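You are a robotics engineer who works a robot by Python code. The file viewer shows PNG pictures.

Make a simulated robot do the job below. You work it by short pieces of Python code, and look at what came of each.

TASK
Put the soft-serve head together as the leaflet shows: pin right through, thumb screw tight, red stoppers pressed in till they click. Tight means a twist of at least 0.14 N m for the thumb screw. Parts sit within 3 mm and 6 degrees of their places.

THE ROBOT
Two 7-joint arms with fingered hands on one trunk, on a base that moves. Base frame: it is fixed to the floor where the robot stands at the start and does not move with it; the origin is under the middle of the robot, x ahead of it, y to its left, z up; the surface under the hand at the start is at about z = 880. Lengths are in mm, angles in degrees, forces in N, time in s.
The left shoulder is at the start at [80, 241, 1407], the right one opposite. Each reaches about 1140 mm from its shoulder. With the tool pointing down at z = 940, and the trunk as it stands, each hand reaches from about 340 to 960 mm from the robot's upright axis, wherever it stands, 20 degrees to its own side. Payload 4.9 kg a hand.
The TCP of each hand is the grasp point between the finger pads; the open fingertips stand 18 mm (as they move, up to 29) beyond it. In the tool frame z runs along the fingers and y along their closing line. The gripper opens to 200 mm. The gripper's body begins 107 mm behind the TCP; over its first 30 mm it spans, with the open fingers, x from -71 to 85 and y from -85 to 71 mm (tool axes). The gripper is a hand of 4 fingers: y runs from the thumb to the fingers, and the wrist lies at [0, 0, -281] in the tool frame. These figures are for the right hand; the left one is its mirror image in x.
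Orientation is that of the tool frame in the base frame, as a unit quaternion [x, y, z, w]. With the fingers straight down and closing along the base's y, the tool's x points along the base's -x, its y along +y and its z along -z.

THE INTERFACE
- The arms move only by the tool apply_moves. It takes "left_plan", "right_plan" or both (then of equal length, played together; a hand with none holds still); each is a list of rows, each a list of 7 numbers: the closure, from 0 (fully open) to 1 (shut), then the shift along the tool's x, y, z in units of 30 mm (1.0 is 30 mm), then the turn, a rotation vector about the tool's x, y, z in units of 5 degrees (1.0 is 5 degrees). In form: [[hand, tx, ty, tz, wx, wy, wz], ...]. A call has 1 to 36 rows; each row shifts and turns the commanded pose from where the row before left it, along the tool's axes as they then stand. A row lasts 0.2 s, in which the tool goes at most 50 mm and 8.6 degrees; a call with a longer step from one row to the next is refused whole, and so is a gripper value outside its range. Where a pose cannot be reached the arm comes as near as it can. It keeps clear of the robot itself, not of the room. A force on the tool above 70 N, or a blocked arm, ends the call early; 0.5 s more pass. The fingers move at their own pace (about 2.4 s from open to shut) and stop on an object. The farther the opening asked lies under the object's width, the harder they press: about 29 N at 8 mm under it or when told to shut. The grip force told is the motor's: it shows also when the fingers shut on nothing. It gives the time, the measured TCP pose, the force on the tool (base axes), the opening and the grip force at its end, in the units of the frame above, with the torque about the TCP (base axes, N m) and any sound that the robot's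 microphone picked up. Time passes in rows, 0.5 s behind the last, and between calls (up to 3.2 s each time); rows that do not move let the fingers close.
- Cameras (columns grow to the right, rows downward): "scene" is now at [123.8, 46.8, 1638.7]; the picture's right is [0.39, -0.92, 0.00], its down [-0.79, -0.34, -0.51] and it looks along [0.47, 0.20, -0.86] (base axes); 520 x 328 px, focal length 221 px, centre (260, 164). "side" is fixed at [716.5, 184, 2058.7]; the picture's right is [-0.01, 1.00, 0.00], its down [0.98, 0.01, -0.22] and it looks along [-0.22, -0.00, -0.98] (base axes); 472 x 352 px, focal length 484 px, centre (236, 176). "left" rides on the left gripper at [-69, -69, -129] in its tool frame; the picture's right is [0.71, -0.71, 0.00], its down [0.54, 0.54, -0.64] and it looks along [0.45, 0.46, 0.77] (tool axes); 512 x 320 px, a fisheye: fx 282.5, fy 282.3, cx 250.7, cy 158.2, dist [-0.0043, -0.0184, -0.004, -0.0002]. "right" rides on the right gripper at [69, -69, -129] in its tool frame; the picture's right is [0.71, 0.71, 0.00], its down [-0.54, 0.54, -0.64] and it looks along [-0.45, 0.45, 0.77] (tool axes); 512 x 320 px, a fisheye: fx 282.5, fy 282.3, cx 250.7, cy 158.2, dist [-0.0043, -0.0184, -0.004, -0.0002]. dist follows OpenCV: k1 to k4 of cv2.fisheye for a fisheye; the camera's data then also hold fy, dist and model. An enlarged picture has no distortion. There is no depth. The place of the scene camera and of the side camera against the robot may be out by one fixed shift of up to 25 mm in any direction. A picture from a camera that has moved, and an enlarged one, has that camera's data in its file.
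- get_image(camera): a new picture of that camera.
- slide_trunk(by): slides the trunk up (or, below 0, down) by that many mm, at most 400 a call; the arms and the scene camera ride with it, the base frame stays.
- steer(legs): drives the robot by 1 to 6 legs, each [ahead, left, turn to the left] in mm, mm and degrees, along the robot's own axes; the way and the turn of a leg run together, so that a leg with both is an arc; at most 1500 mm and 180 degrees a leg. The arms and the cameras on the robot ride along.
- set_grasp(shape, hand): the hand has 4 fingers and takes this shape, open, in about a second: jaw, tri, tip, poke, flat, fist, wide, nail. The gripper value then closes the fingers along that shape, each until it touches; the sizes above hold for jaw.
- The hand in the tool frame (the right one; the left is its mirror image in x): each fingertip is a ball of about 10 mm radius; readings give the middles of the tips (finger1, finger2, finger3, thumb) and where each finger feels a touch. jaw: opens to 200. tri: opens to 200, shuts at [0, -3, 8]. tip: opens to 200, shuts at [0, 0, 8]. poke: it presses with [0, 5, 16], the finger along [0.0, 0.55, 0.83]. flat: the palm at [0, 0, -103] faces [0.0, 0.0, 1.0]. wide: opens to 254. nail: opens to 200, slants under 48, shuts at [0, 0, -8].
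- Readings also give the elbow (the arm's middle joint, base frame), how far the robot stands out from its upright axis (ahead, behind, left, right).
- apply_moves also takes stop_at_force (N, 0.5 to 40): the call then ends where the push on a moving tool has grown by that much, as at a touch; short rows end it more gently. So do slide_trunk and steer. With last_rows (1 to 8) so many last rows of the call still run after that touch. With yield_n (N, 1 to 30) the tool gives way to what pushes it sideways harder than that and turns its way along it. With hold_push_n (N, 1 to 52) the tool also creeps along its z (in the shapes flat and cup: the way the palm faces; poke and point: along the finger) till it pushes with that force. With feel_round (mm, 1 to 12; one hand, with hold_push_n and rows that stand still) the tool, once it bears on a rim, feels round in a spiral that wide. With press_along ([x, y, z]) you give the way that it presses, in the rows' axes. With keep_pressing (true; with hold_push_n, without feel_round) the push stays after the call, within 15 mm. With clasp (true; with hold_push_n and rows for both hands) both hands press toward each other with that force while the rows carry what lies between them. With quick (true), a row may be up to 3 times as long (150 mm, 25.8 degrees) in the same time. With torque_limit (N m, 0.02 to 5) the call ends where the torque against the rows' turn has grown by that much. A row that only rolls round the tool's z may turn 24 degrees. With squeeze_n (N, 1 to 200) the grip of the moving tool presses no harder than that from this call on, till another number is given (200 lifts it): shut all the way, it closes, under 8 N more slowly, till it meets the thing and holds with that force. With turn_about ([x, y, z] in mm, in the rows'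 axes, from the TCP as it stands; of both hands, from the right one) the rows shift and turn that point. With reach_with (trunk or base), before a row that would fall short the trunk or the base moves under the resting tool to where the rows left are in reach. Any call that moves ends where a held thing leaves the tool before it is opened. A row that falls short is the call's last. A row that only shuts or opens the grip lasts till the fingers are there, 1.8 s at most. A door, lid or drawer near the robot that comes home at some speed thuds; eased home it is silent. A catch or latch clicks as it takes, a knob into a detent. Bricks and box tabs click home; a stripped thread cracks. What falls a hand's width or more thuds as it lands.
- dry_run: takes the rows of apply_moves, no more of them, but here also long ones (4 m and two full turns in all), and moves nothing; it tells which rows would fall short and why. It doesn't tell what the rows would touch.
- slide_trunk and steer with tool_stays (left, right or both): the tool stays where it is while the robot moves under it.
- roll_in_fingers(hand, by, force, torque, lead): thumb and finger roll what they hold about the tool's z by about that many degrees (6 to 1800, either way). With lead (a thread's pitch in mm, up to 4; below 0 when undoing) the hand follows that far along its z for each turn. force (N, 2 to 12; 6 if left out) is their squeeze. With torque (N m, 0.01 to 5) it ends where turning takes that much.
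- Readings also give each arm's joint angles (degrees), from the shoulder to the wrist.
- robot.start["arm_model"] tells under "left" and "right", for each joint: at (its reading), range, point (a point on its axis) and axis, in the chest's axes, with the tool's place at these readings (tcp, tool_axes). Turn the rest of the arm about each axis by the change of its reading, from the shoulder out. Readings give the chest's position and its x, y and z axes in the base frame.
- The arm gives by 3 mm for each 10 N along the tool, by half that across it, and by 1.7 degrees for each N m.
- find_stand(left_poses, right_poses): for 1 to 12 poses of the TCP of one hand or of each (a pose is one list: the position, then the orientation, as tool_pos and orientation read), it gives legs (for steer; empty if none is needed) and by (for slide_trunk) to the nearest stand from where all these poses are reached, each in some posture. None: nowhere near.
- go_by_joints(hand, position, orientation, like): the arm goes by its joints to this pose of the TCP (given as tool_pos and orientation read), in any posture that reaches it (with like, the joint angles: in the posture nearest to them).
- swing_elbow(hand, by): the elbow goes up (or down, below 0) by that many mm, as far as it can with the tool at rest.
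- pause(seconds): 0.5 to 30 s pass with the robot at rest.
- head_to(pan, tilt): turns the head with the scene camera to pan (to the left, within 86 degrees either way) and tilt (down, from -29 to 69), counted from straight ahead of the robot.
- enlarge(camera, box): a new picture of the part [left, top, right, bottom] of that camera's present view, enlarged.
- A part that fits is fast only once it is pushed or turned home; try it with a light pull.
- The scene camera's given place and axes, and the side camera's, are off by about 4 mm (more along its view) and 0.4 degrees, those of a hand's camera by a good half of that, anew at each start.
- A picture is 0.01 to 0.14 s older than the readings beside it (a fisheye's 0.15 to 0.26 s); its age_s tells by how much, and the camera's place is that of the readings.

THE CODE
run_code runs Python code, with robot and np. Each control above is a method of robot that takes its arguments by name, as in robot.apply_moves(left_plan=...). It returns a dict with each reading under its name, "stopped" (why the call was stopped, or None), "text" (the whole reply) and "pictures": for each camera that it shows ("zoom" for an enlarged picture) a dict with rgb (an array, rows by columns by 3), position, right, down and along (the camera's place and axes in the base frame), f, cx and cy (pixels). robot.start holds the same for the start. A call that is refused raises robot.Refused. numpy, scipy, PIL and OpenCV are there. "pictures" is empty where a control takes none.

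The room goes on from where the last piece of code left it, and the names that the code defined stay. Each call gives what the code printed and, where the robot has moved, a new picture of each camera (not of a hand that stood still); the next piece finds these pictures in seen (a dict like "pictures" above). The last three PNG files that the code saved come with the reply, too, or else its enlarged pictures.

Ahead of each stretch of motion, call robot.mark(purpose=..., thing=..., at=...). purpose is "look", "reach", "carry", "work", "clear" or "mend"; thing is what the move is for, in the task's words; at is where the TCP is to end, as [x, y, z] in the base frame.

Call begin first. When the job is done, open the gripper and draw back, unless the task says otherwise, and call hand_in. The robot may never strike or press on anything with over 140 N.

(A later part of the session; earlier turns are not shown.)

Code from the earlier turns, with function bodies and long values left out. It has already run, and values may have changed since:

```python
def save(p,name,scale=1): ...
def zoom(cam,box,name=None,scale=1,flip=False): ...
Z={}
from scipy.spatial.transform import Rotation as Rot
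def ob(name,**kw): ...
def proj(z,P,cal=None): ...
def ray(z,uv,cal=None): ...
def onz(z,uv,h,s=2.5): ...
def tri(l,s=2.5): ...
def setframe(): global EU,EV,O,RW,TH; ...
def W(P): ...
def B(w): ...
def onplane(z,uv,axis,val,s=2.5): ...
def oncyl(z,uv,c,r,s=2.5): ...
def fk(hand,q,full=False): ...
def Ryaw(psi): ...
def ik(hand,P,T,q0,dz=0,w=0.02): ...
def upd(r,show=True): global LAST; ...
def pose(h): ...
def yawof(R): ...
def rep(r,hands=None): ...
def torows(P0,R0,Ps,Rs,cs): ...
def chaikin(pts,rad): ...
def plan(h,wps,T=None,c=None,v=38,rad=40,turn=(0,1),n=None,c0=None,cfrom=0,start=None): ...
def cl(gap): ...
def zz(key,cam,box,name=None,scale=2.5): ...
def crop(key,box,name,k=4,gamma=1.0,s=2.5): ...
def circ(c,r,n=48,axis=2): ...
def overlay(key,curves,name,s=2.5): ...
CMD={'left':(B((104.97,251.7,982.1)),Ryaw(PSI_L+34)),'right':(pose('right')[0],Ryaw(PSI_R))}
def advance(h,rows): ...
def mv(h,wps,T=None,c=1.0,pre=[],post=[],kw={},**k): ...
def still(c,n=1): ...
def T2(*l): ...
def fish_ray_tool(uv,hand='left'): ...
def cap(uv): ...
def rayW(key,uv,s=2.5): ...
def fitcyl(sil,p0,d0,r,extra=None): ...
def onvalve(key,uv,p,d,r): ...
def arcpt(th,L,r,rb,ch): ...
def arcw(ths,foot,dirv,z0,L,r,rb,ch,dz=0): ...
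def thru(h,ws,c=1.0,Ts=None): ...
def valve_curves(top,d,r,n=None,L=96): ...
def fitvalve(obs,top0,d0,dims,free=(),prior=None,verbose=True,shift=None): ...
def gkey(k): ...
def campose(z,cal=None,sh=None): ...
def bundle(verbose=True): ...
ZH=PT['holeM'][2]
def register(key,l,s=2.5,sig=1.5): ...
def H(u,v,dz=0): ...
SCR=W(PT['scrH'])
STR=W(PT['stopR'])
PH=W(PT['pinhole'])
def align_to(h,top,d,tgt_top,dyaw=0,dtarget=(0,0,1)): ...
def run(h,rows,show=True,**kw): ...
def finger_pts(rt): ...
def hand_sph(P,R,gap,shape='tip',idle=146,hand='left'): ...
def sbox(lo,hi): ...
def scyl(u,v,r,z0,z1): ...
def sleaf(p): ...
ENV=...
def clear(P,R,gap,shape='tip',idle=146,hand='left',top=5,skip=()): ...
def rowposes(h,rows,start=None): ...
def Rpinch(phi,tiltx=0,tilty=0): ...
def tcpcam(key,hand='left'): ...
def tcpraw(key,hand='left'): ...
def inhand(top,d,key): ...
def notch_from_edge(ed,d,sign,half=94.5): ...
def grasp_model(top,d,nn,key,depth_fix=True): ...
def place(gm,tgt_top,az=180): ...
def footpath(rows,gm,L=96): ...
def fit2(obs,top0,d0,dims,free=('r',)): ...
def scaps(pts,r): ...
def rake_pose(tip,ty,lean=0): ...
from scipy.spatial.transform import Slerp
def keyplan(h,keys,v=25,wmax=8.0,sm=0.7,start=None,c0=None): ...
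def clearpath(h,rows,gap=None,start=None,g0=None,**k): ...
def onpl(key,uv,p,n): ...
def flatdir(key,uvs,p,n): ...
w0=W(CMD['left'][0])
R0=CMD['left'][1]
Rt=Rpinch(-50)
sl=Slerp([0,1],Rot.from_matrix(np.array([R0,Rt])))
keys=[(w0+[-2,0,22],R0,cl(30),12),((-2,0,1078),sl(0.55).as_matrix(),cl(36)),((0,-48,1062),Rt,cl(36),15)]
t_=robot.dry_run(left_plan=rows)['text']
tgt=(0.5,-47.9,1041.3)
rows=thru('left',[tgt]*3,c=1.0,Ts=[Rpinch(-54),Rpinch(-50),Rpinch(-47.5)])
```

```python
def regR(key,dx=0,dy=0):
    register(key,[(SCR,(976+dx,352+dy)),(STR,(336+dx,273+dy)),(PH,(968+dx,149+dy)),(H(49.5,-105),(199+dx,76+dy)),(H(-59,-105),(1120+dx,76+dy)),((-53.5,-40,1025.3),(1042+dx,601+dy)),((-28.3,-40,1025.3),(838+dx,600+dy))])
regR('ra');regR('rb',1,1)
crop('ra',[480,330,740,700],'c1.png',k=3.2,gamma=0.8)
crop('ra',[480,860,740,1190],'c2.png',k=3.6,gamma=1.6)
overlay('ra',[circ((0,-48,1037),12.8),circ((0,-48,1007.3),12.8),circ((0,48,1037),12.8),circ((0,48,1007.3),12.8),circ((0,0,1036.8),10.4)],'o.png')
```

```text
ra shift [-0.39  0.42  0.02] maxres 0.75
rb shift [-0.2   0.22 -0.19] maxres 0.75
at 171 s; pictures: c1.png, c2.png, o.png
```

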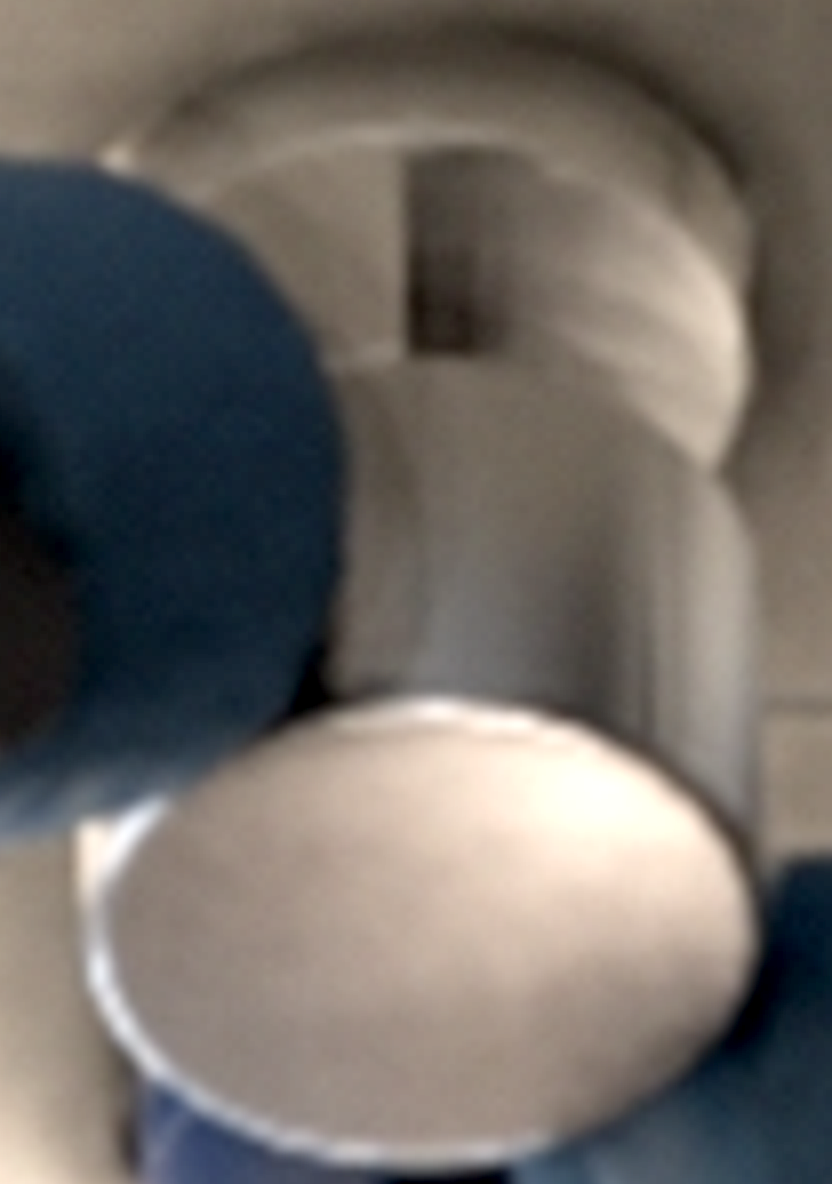

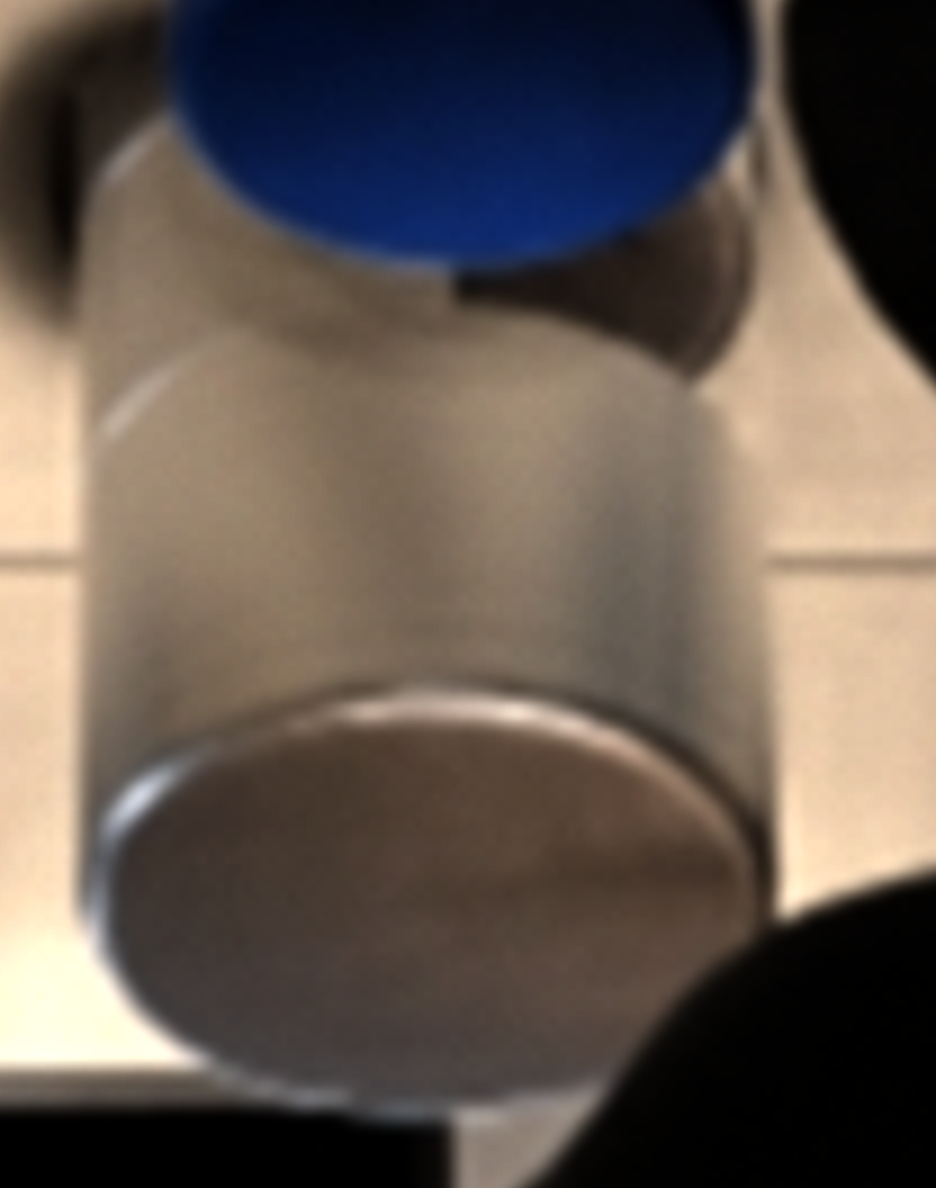

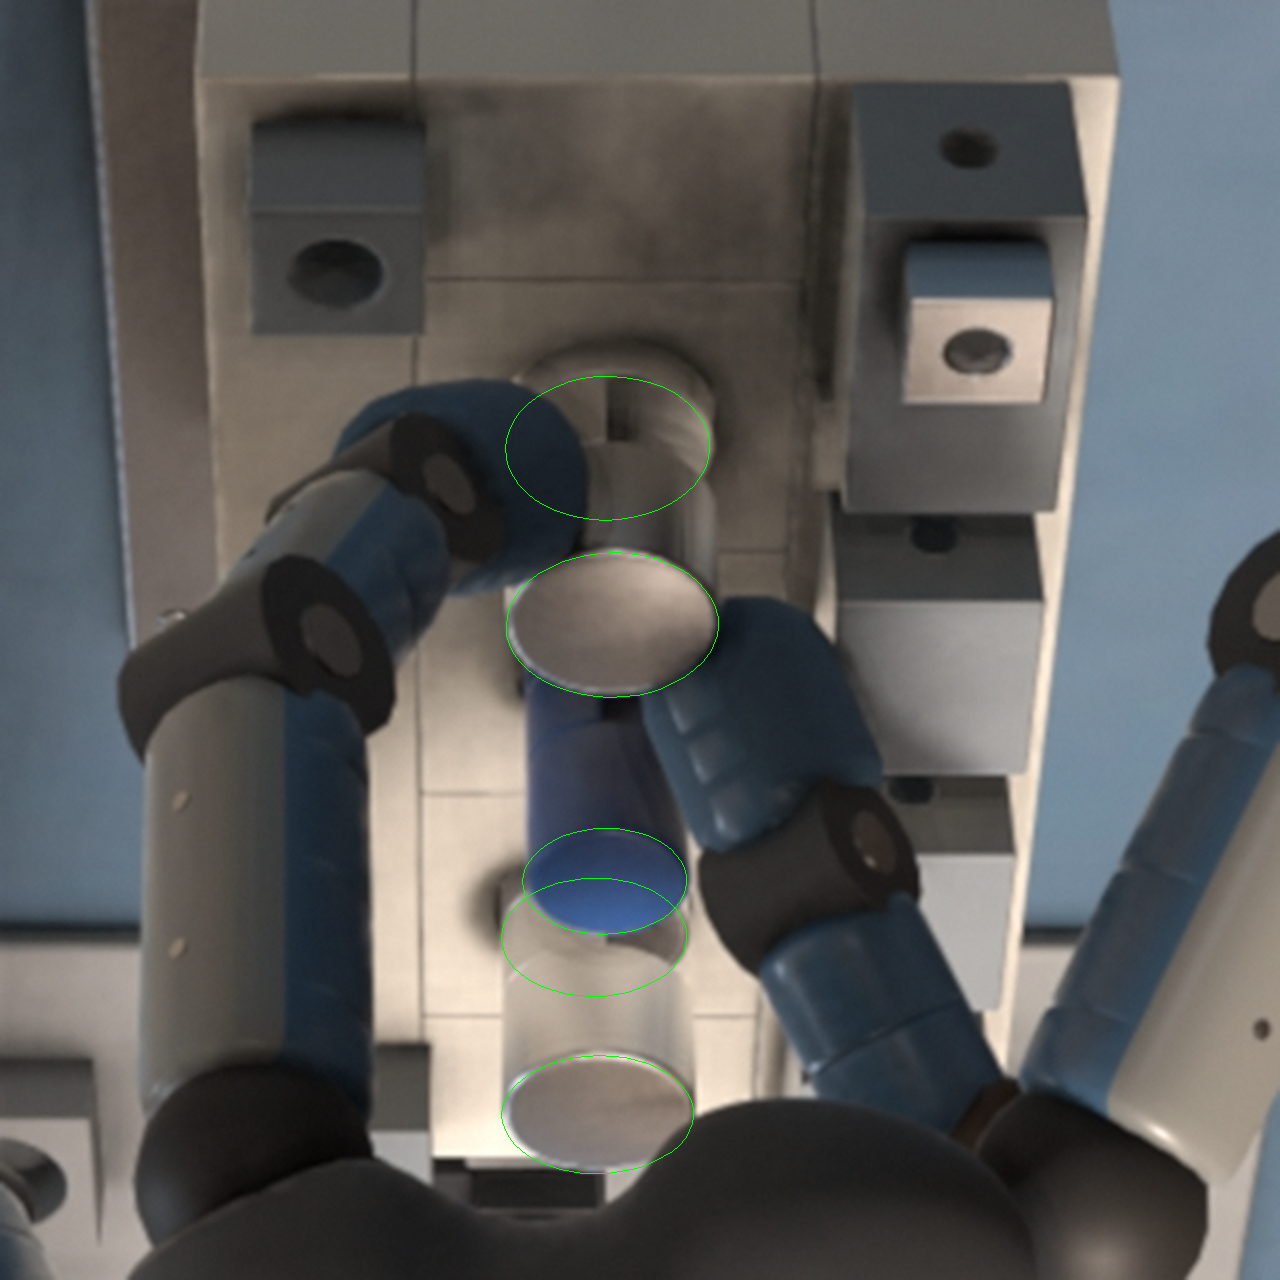

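```python
def edgeaz(key,x,y,c,r=12.78,half=96.6):
    s_,ed=onvalve(key,(x,y),np.array(c,float),np.array([0,0,1.]),r);a=np.degrees(np.arctan2(ed[1],ed[0]))%360;print('s',round(s_,1),'edge',round(a,1),'notch',round(a-half,1))
edgeaz('rb',617,405,(0,-48,1037));edgeaz('ra',606.6,405,(-0.45,-48,1037));edgeaz('ra',605.8,940,(-0.2,48,1037));edgeaz('ra',600,708,(-0.3,0,1037),10.4,95)
tgt=(0.5,48.0,1041.8)
robot.mark(purpose='mend',thing='left silver valve (turn its notch to the front)',at=[float(x) for x in B(tgt)])
keys=[((0.5,-47.9,1068),Rpinch(-47.5),cl(33),12),((0.5,48,1068),Rpinch(-60),cl(33),26),(tgt,Rpinch(-60),cl(33),8)]
rows=still(cl(33),2)+keyplan('left',keys,sm=0.5)
print(len(rows),clearpath('left',rows,gap=33))
for (p,R) in rowposes('left',rows): print(W(p))
```

```text
s -24.9 edge 266.9 notch 170.3
s -24.8 edge 274.2 notch 177.6
s -19.2 edge 265.7 notch 169.1
s -20.1 edge 274.1 notch 179.1
13 [(2.2, 'vR', 1, 0), (2.3, 'lugs', 1, 0), (2.5, 'vL', 1, 11), (5.6, 'blue', 0, 12), (8.2, 'stR', 0, 0), (20.6, 'head', 0, 0)]
[   0.5  -47.9 1041.3]
[   0.5  -47.9 1041.3]
[   0.5   -47.9  1044.46]
[   0.5   -47.84 1054.66]
[   0.5   -44.07 1064.86]
[   0.5   -24.96 1067.9 ]
[   0.5     0.74 1068.  ]
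[   0.5    26.38 1067.92]
[   0.5    44.78 1065.6 ]
[   0.5    47.96 1058.67]
[   0.5    48.   1050.73]
[   0.5    48.   1043.91]
[   0.5   48.  1041.8]
at 171 s; pictures: none, as the robot has not moved
```

```python
pre=thru('left',[(0.5,-47.9,1041.3)],c=1.0,Ts=[Rpinch(-45.3)])+still(1.0,1)+still(cl(31),2)
st=rowposes('left',pre)[-1]
keys=[((0.5,-47.9,1069),Rpinch(-45.3),cl(31),12),((0.5,48,1069),Rpinch(-60),cl(33),26),(tgt,Rpinch(-60),cl(33),8)]
rows=pre+keyplan('left',keys,sm=0.5,start=st)
for r_ in rows[len(pre):]: r_[0]=cl(31) if rows.index(r_)<len(pre)+2 else cl(35)
r=run('left',rows+still(cl(35),1)+still(1.0,2),squeeze_n=4)
rows=thru('left',[tgt]*3,c=1.0,Ts=[Rpinch(-56),Rpinch(-51),Rpinch(-47)])
r=run('left',rows+still(1.0,1))
zz('rc','right',[235,170,285,225],'rc.png')
zz('s2n','left',[150,0,390,220],'s2n.png')
```

```text
t 176.7 stopped: None
left W [  -0.83   49.57 1039.7 ] yaw -125.38 zax [0.11 0.12] F [-0.67 -0.02 -0.8 ] T [0.04 0.01 0.  ] gap 19.4 grip 3.8
left_mean force: [-0.06, -0.07, 0.24]
left_touch: [-, [-1.6, 12.9, 9.1], -, [-0.4, -12.1, 7.8]]
right_mean force: [0.22, 0.21, 0.02]
left joints allow a turn about the tool's z of: [220.0, -150.0]
cmd [   0.5   48.  1041.8]
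t 177.6 stopped: None
left W [  -1.09   49.25 1039.3 ] yaw -112.43 zax [ 0.24 -0.08] F [ 0.17  0.14 -0.3 ] T [ 0.04  0.   -0.01] gap 19.3 grip 4.2
left_touch: [-, [-0.7, 13.0, 8.9], -, [1.1, -12.7, 8.2]]
left joints allow a turn about the tool's z of: [230.0, -140.0]
cmd [   0.5   48.  1041.8]
at 178 s; pictures: scene, left, side, rc.png, s2n.png
```

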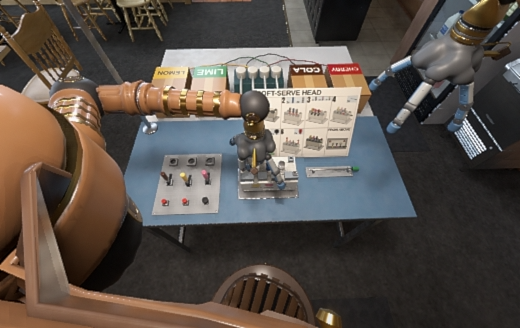

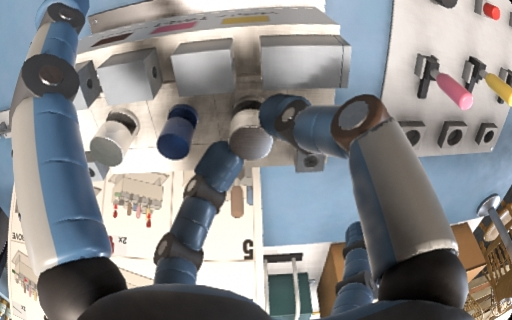

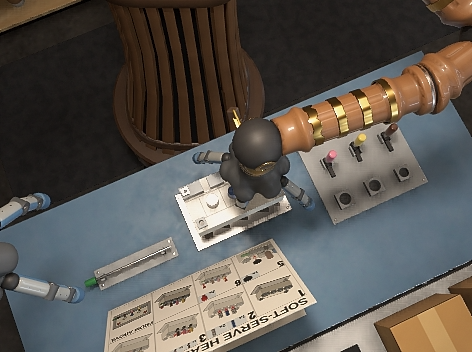

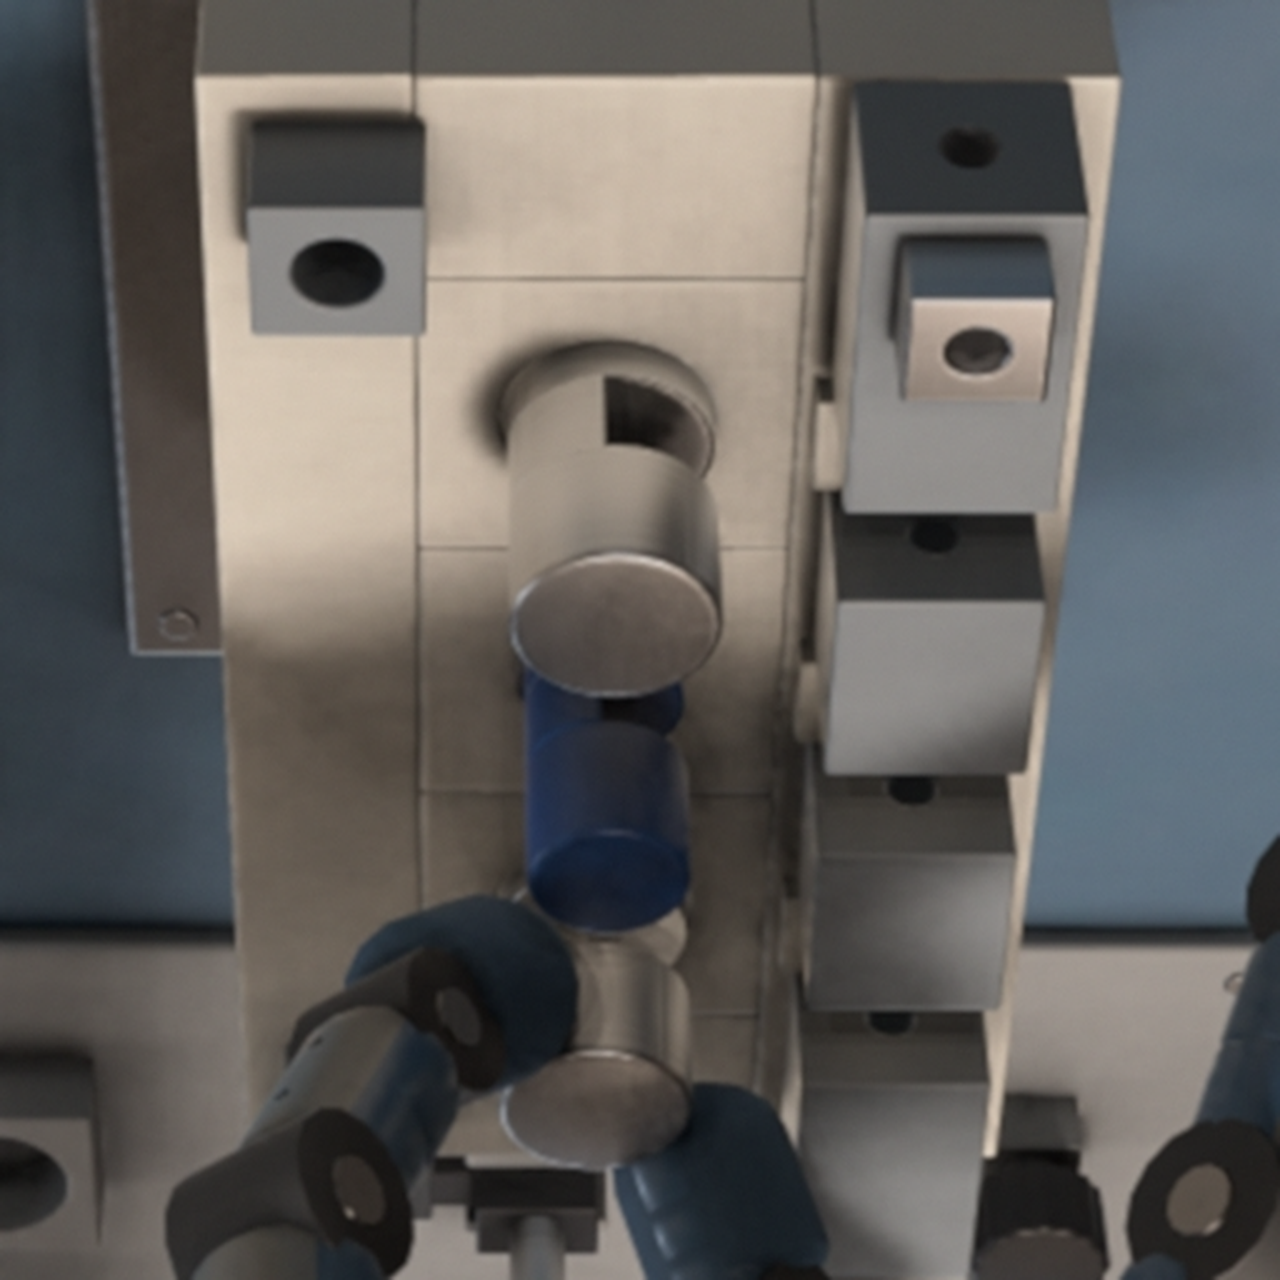

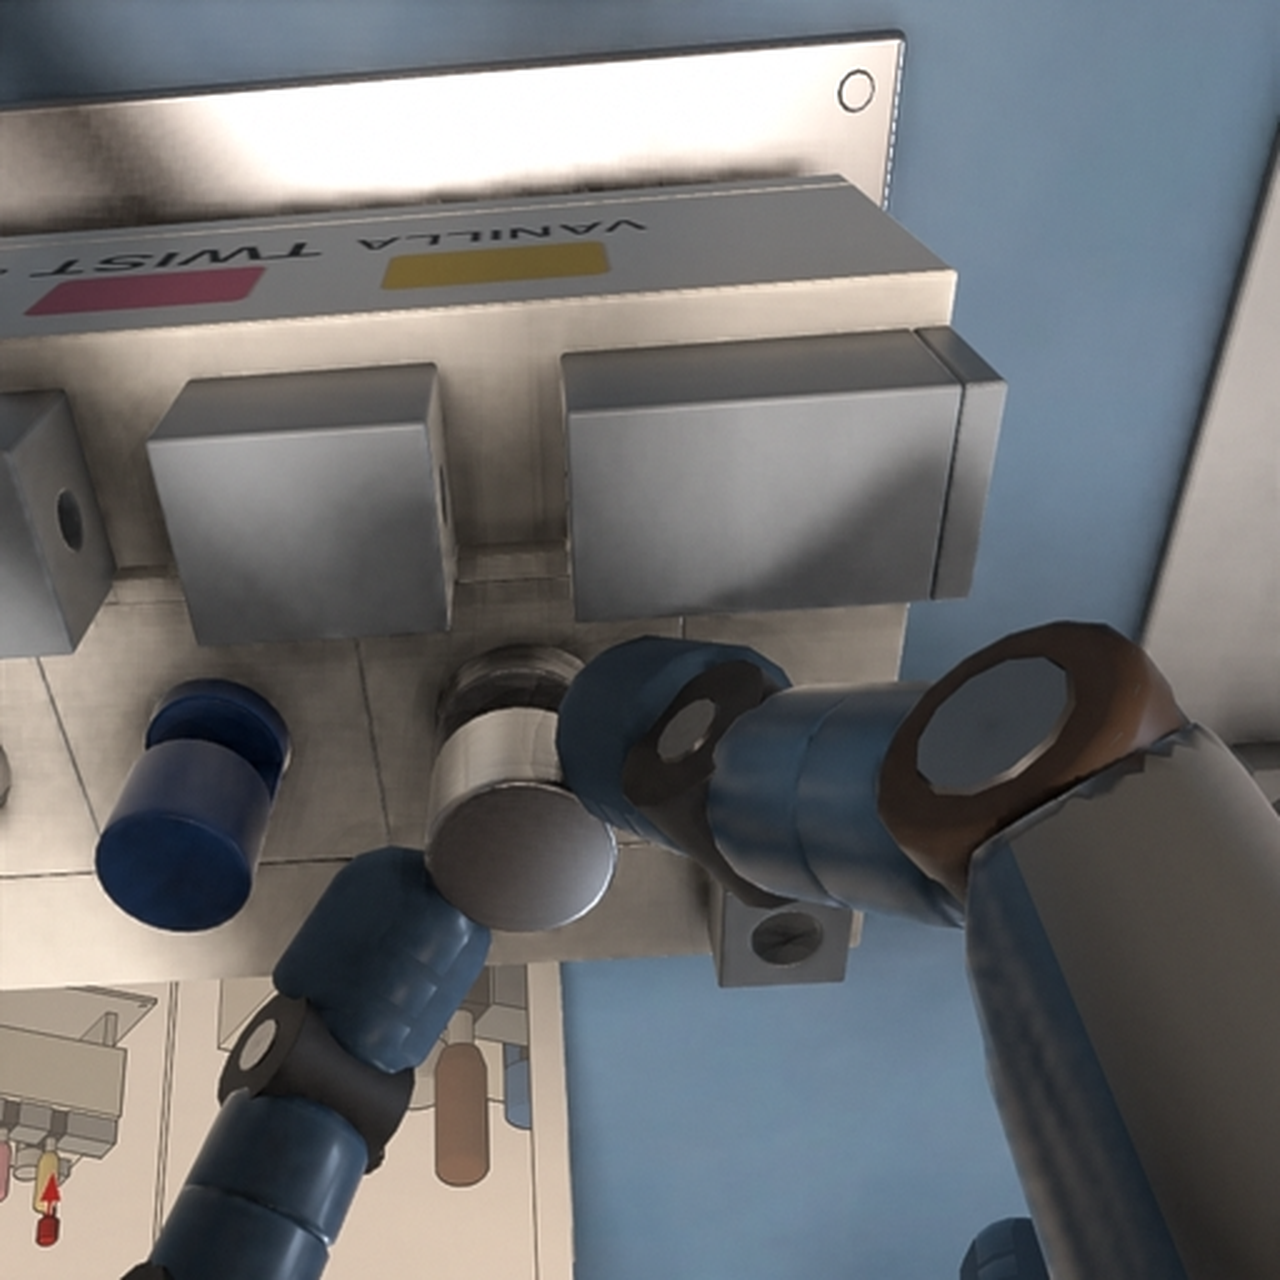

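```python
regR('rc')
edgeaz('rc',605.5,405,(-0.45,-48,1037))
crop('rc',[500,880,720,1020],'c1.png',k=5,gamma=1.0)
zz('sc1','scene',[243,152,297,186],'sc1.png')
```

```text
rc shift [-0.27  0.09 -0.21] maxres 0.75
s -24.8 edge 274.8 notch 178.2
at 178 s; pictures: c1.png, sc1.png
```

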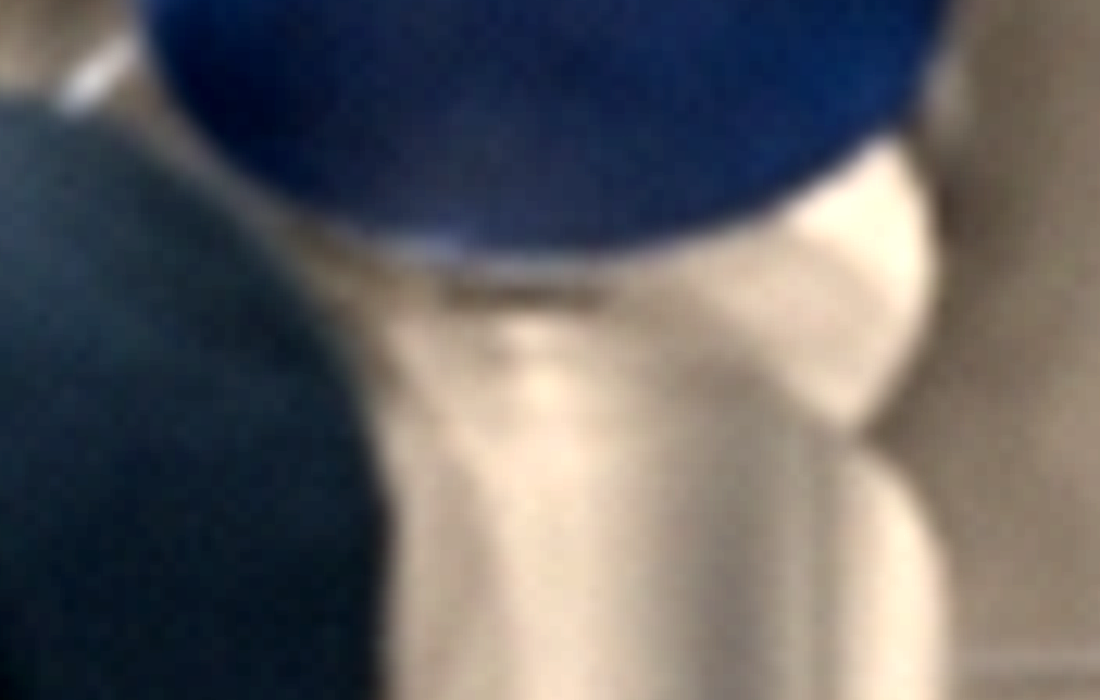

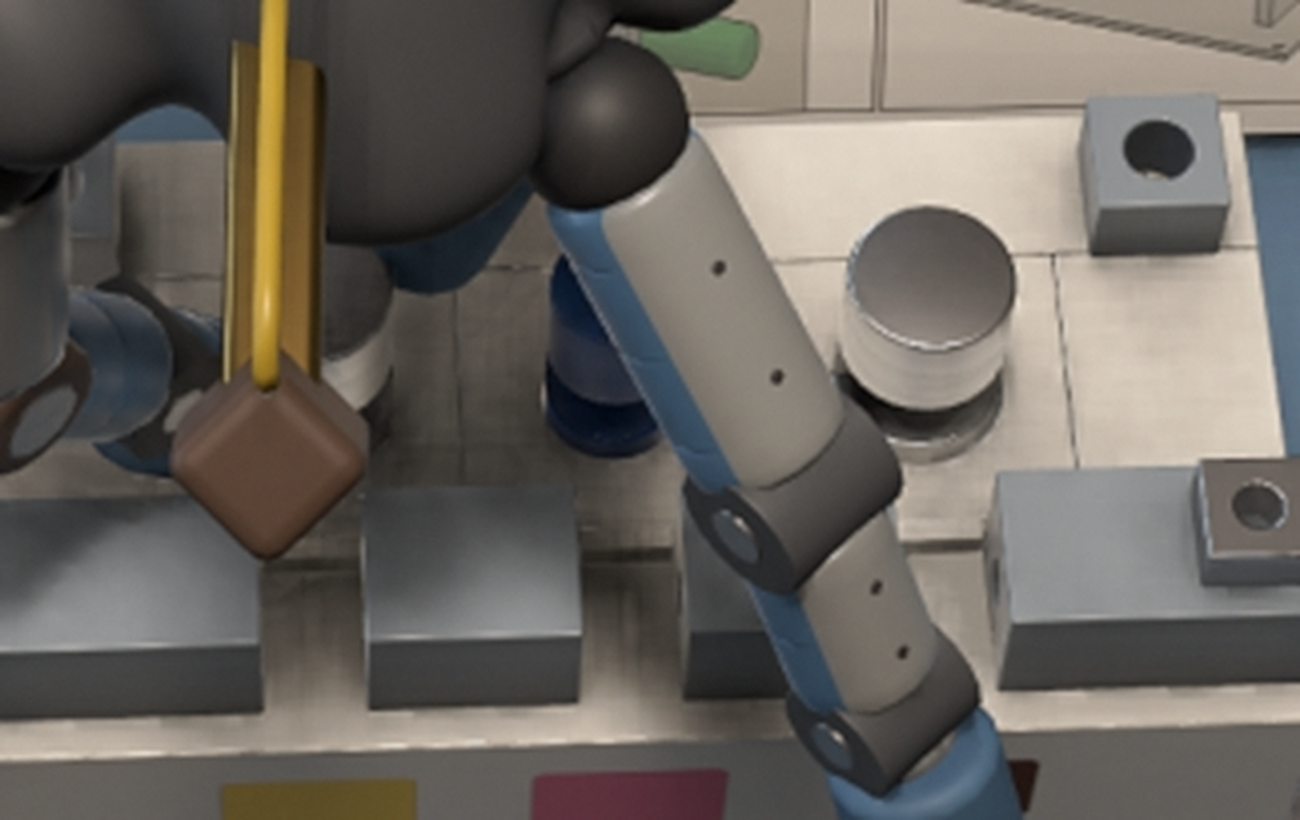

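```python
zz('h1','left',[405,35,510,125],'h1.png')
zz('h2','side',[315,120,405,185],'h2.png')
zz('h3','scene',[155,160,220,200],'h3.png')
```

```text
at 178 s; pictures: h1.png, h2.png, h3.png
```

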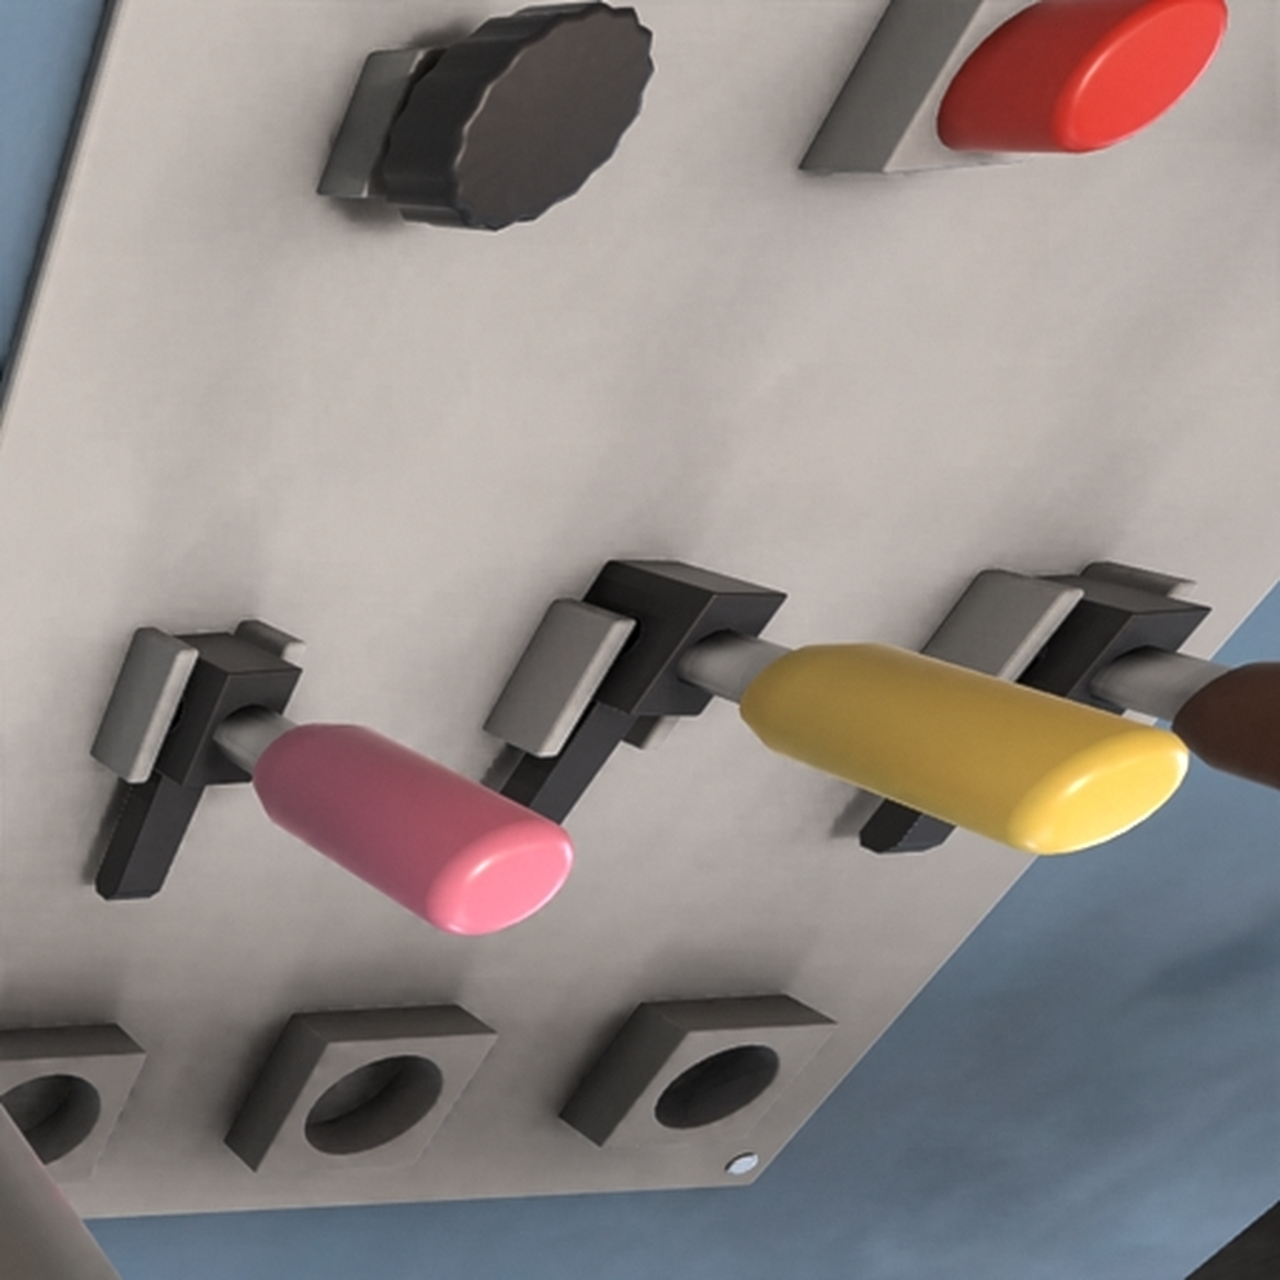

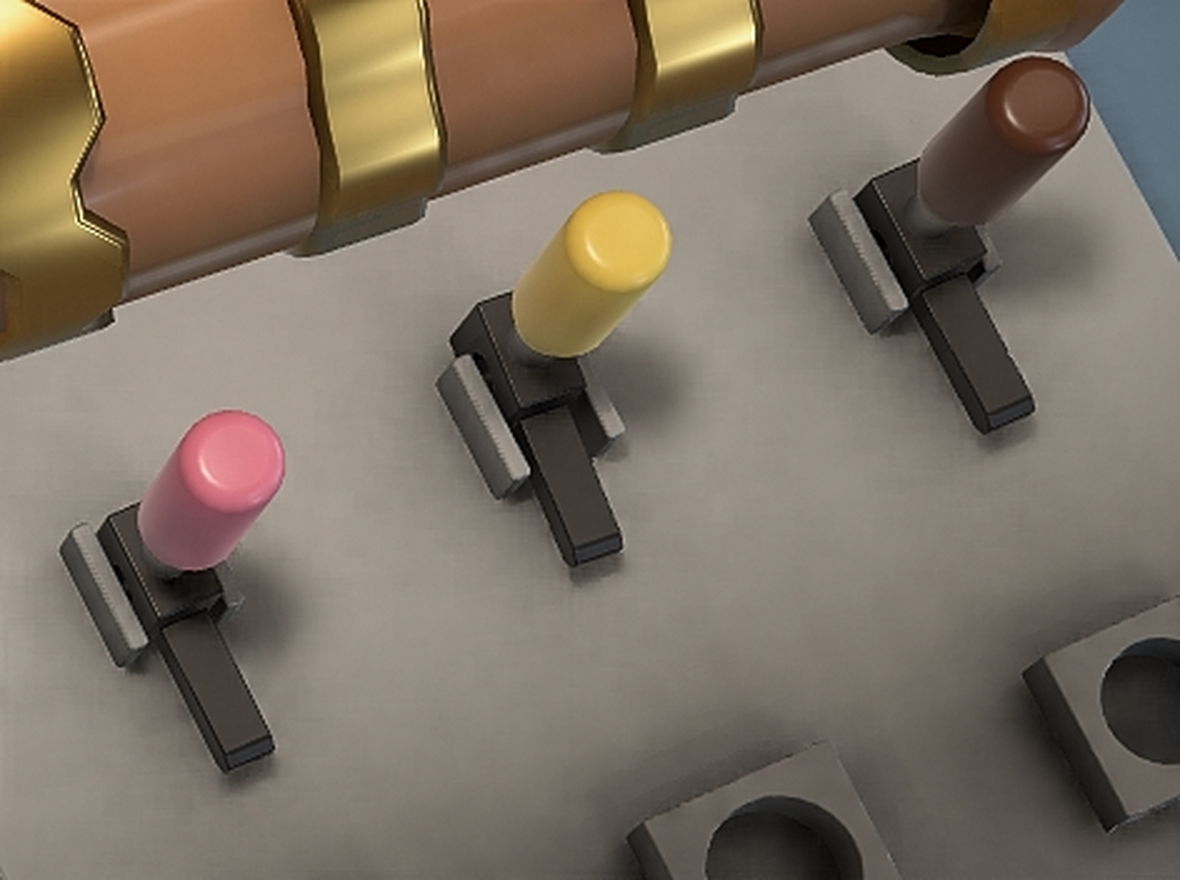

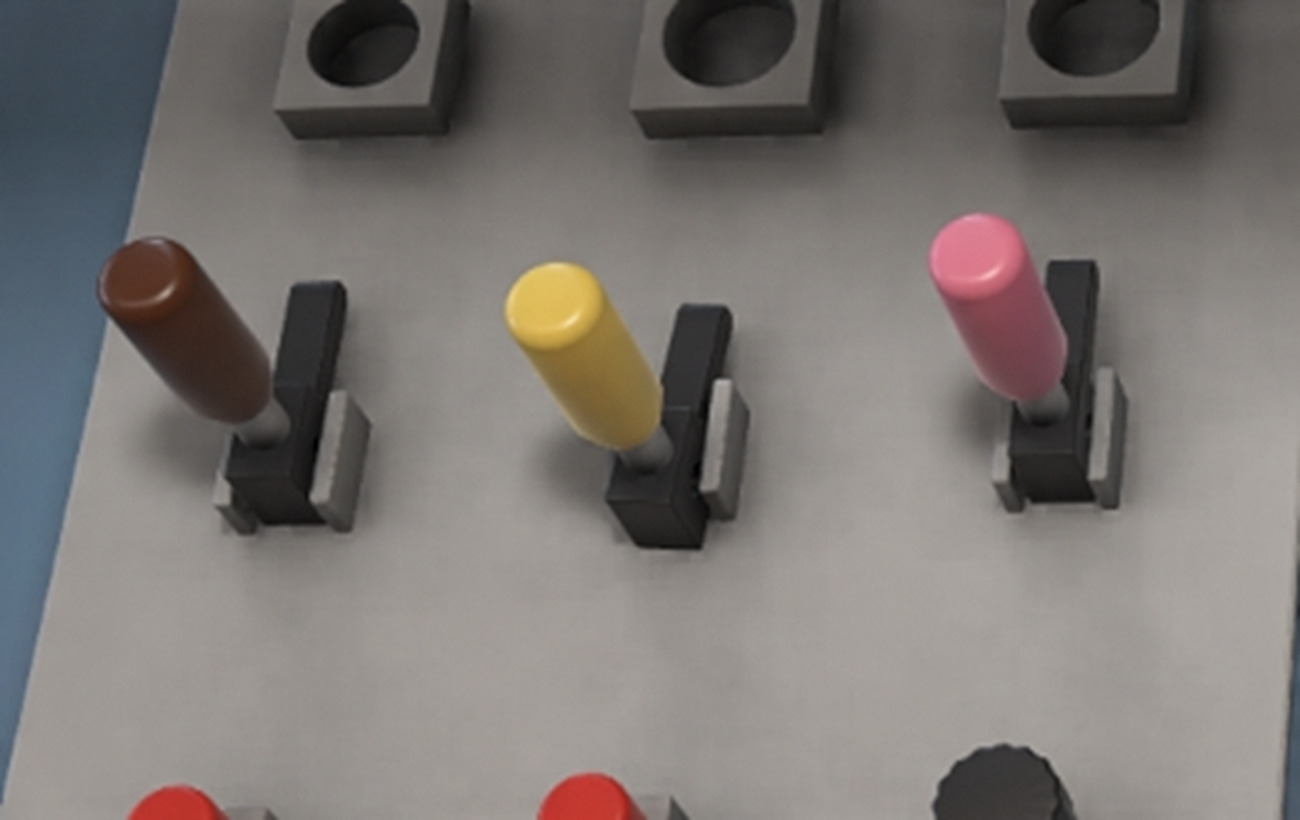

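```python
def T3(l):
    p=tri(l);e=[np.linalg.norm(np.cross(W(p)-rayW(k,uv)[0],rayW(k,uv)[1])) for k,uv in l];return W(p),np.round(e,2)
for n,l in {'Y ftR':[('h1',(714,593)),('h2',(480,302)),('h3',(673,499))],'Y ftL':[('h1',(787,594)),('h3',(607,499))],
 'Y fbR':[('h1',(610,562)),('h2',(450,338)),('h3',(703,547))],'Y fbL':[('h1',(680,561)),('h3',(637,546))],
 'Y rtR':[('h1',(637,716)),('h2',(524,409))],'Y rtL':[('h1',(702,715)),('h2',(585,386))],
 'Y tgR':[('h2',(574,549)),('h3',(724,306))],'Y tgL':[('h2',(619,532)),('h3',(680,306))],
 'P tgR':[('h1',(108,898)),('h2',(225,755)),('h3',(1093,262))],'P tgL':[('h1',(152,897)),('h2',(270,736)),('h3',(1049,262))],
 'P ftR':[('h1',(229,673)),('h2',(110,516)),('h3',(1076,452))],
 'B tgR':[('h2',(986,415)),('h3',(339,283))],'B tgL':[('h2',(1030,397)),('h3',(294,284))],'B ftR':[('h2',(875,180)),('h3',(292,480))],
 'Y top':[('h1',(1120,791)),('h2',(622,238)),('h3',(553,299))],'P top':[('h1',(515,885)),('h2',(236,456)),('h3',(975,250))],'B top':[('h2',(1041,101)),('h3',(144,273))]}.items():
    print(n,*T3(l))
for n,pts in {'Y':[(524,422),(574,549),(566,406),(619,532)],'P':[(163,632),(225,755),(209,614),(270,736)],'B':[(920,294),(986,415),(966,277),(1030,397)]}.items():
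    q=[onplane(Z['h2'],uv,2,902.5) for uv in pts];print(n,[x[:2] for x in q],[np.degrees(np.arctan2(*(q[i+1]-q[i])[1::-1])).round(1) for i in (0,2)])
crop('h1',[470,540,800,830],'c.png',k=4,gamma=0.5)
```

```text
Y ftR [-17.05 325.88 910.45] [6.19 2.58 3.96]
Y ftL [-20.46 334.58 917.17] [4.38 4.38]
Y fbR [-16.98 325.6  887.73] [5.97 2.62 3.62]
Y fbL [-20.62 334.55 895.18] [4.34 4.34]
Y rtR [  3.39 328.95 904.64] [3.94 3.94]
Y rtL [  3.87 341.59 904.47] [4.11 4.11]
Y tgR [ 34.68 322.17 905.07] [0.1 0.1]
Y tgL [ 35.15 331.53 904.75] [0.05 0.05]
P tgR [ 41.83 246.46 901.52] [3.67 1.17 2.64]
P tgL [ 41.95 255.76 901.72] [3.8  1.26 2.7 ]
P ftR [ -7.5  244.54 909.72] [4.38 1.74 2.9 ]
B tgR [ 43.13 404.72 904.74] [0.21 0.21]
B tgL [ 43.35 414.21 904.42] [0.07 0.07]
B ftR [ -5.48 404.83 909.71] [0.58 0.58]
Y top [ -6.57 331.81 977.92] [7.06 3.38 4.04]
P top [  2.78 251.46 978.15] [4.6  1.99 2.84]
B top [  5.   410.08 979.91] [0.04 0.04]
Y [array([  8.52, 325.88]), array([ 34.35, 323.16]), array([  8.97, 334.53]), array([ 34.86, 332.37])] [np.float64(-6.0), np.float64(-4.8)]
P [array([ 17.23, 245.72]), array([ 43.06, 245.75]), array([ 17.64, 255.11]), array([ 43.23, 255.02])] [np.float64(0.1), np.float64(-0.2)]
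B [array([ 16.75, 405.67]), array([ 42.84, 405.88]), array([ 17.34, 415.19]), array([ 43.12, 415.1 ])] [np.float64(0.4), np.float64(-0.2)]
at 178 s; pictures: c.png
```

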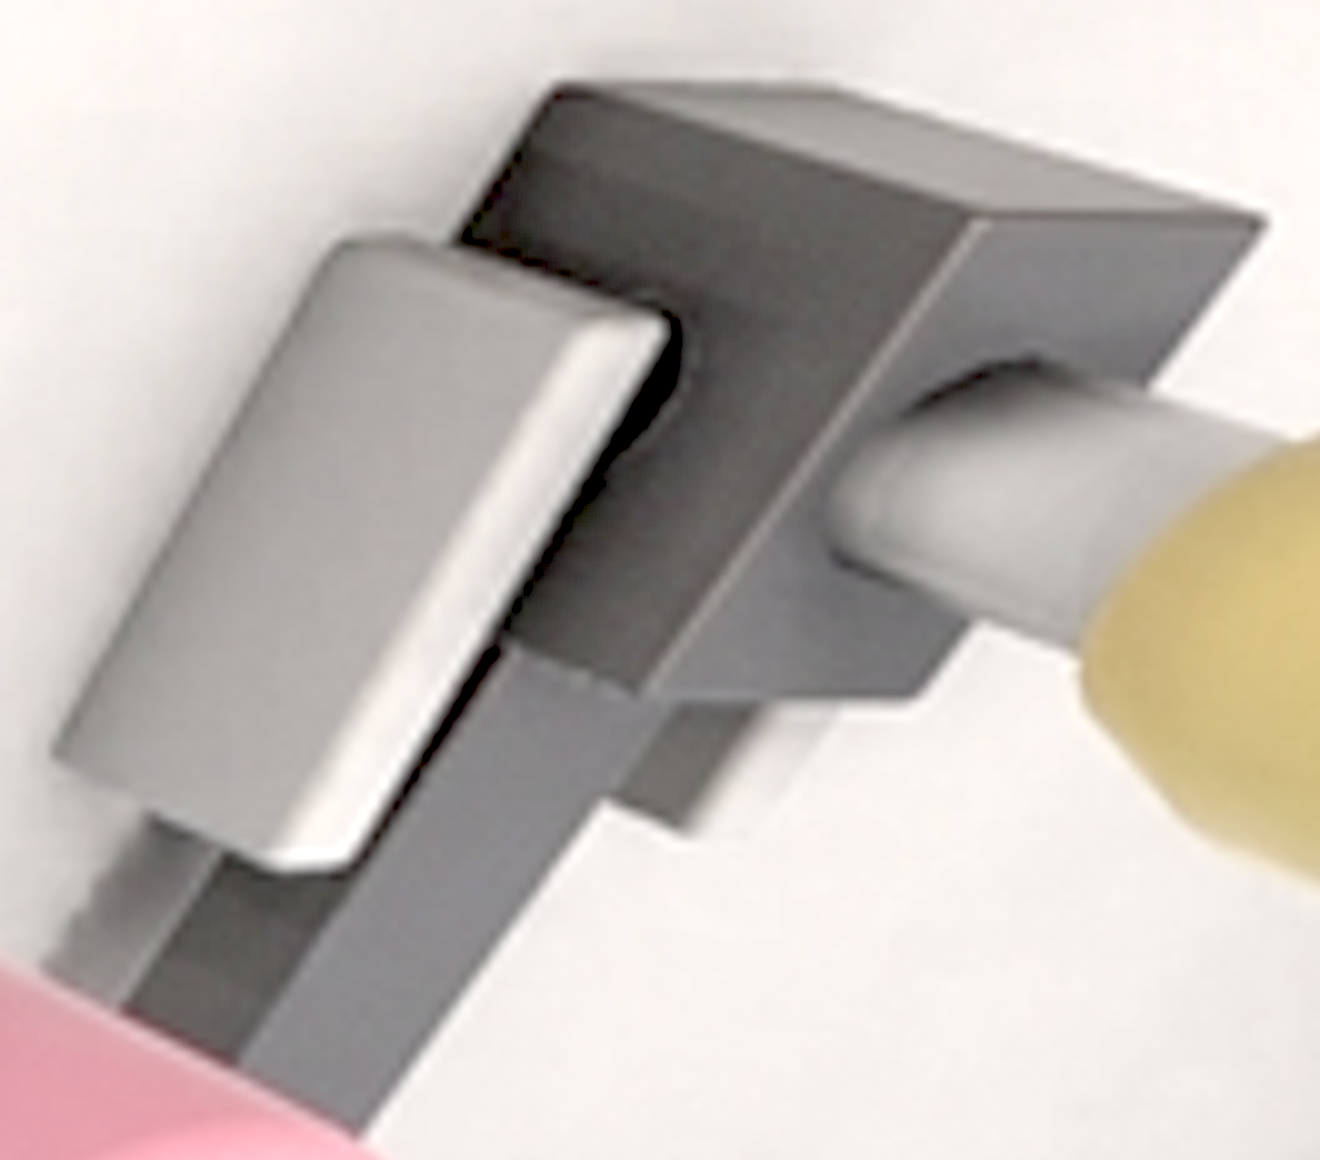

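```python
robot.mark(purpose='clear',thing='silver valve (left)',at=[float(x) for x in B((0.5,48,1075))])
pre=thru('left',[(0.5,48,1041.8)],c=1.0,Ts=[Rpinch(-45)])+still(1.0,1)+still(cl(31),2)
r=run('left',pre,show=False)
PHI=-25
tgt=(5,410.3,978)
robot.mark(purpose='reach',thing='brown handle',at=[float(x) for x in B((5,410.3,953))])
keys=[((0.5,48,1072),Rpinch(-45),cl(31),14),((3,200,1075),Rpinch(-36),cl(46),42),((5,395,1030),Rpinch(PHI),cl(46),42),((5,410.3,1008),Rpinch(PHI),cl(46),20),(tgt,Rpinch(PHI),cl(46),14)]
rows=keyplan('left',keys,sm=0.6)
print(len(rows),clearpath('left',rows))
print(clear(B((5,410.3,953)),Rpinch(PHI),46))
t_=robot.dry_run(left_plan=rows)['text'];print(t_[:100])
if 'every row' in t_:
    r=run('left',rows)
    zz('b1','left',[170,20,330,180],'b1.png')
    zz('rd','right',[235,170,285,225],'rd.png')
```

```text
17 [(1.3, 'vL', 1, 0), (4.3, 'lugs', 1, 0), (12.1, 'brown', 1, 15), (13.3, 'blue', 0, 0), (23.8, 'head', 0, 0), (35.1, 'stL', 1, 0)]
[(12.1, 'brown', 1), (27.9, 'brownT', 0), (29.9, 'brownT2', 0), (31.2, 'yellow', 3), (40.7, 'screw', 3)]
every row is in reach
left fingertips at the last pose, as now bent (base frame): [[351.0, 415.0, 99
t 183.4 stopped: None
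left W [  4.92 409.93 976.1 ] yaw -90.73 zax [-0.04  0.11] F [0.22 0.01 0.  ] T [ 0.03 -0.03  0.  ] gap 45.3 grip 0.1
left joints allow a turn about the tool's z of: [210.0, -150.0]
cmd [  5.  410.3 978. ]
at 183 s; pictures: scene, left, side, b1.png, rd.png
```

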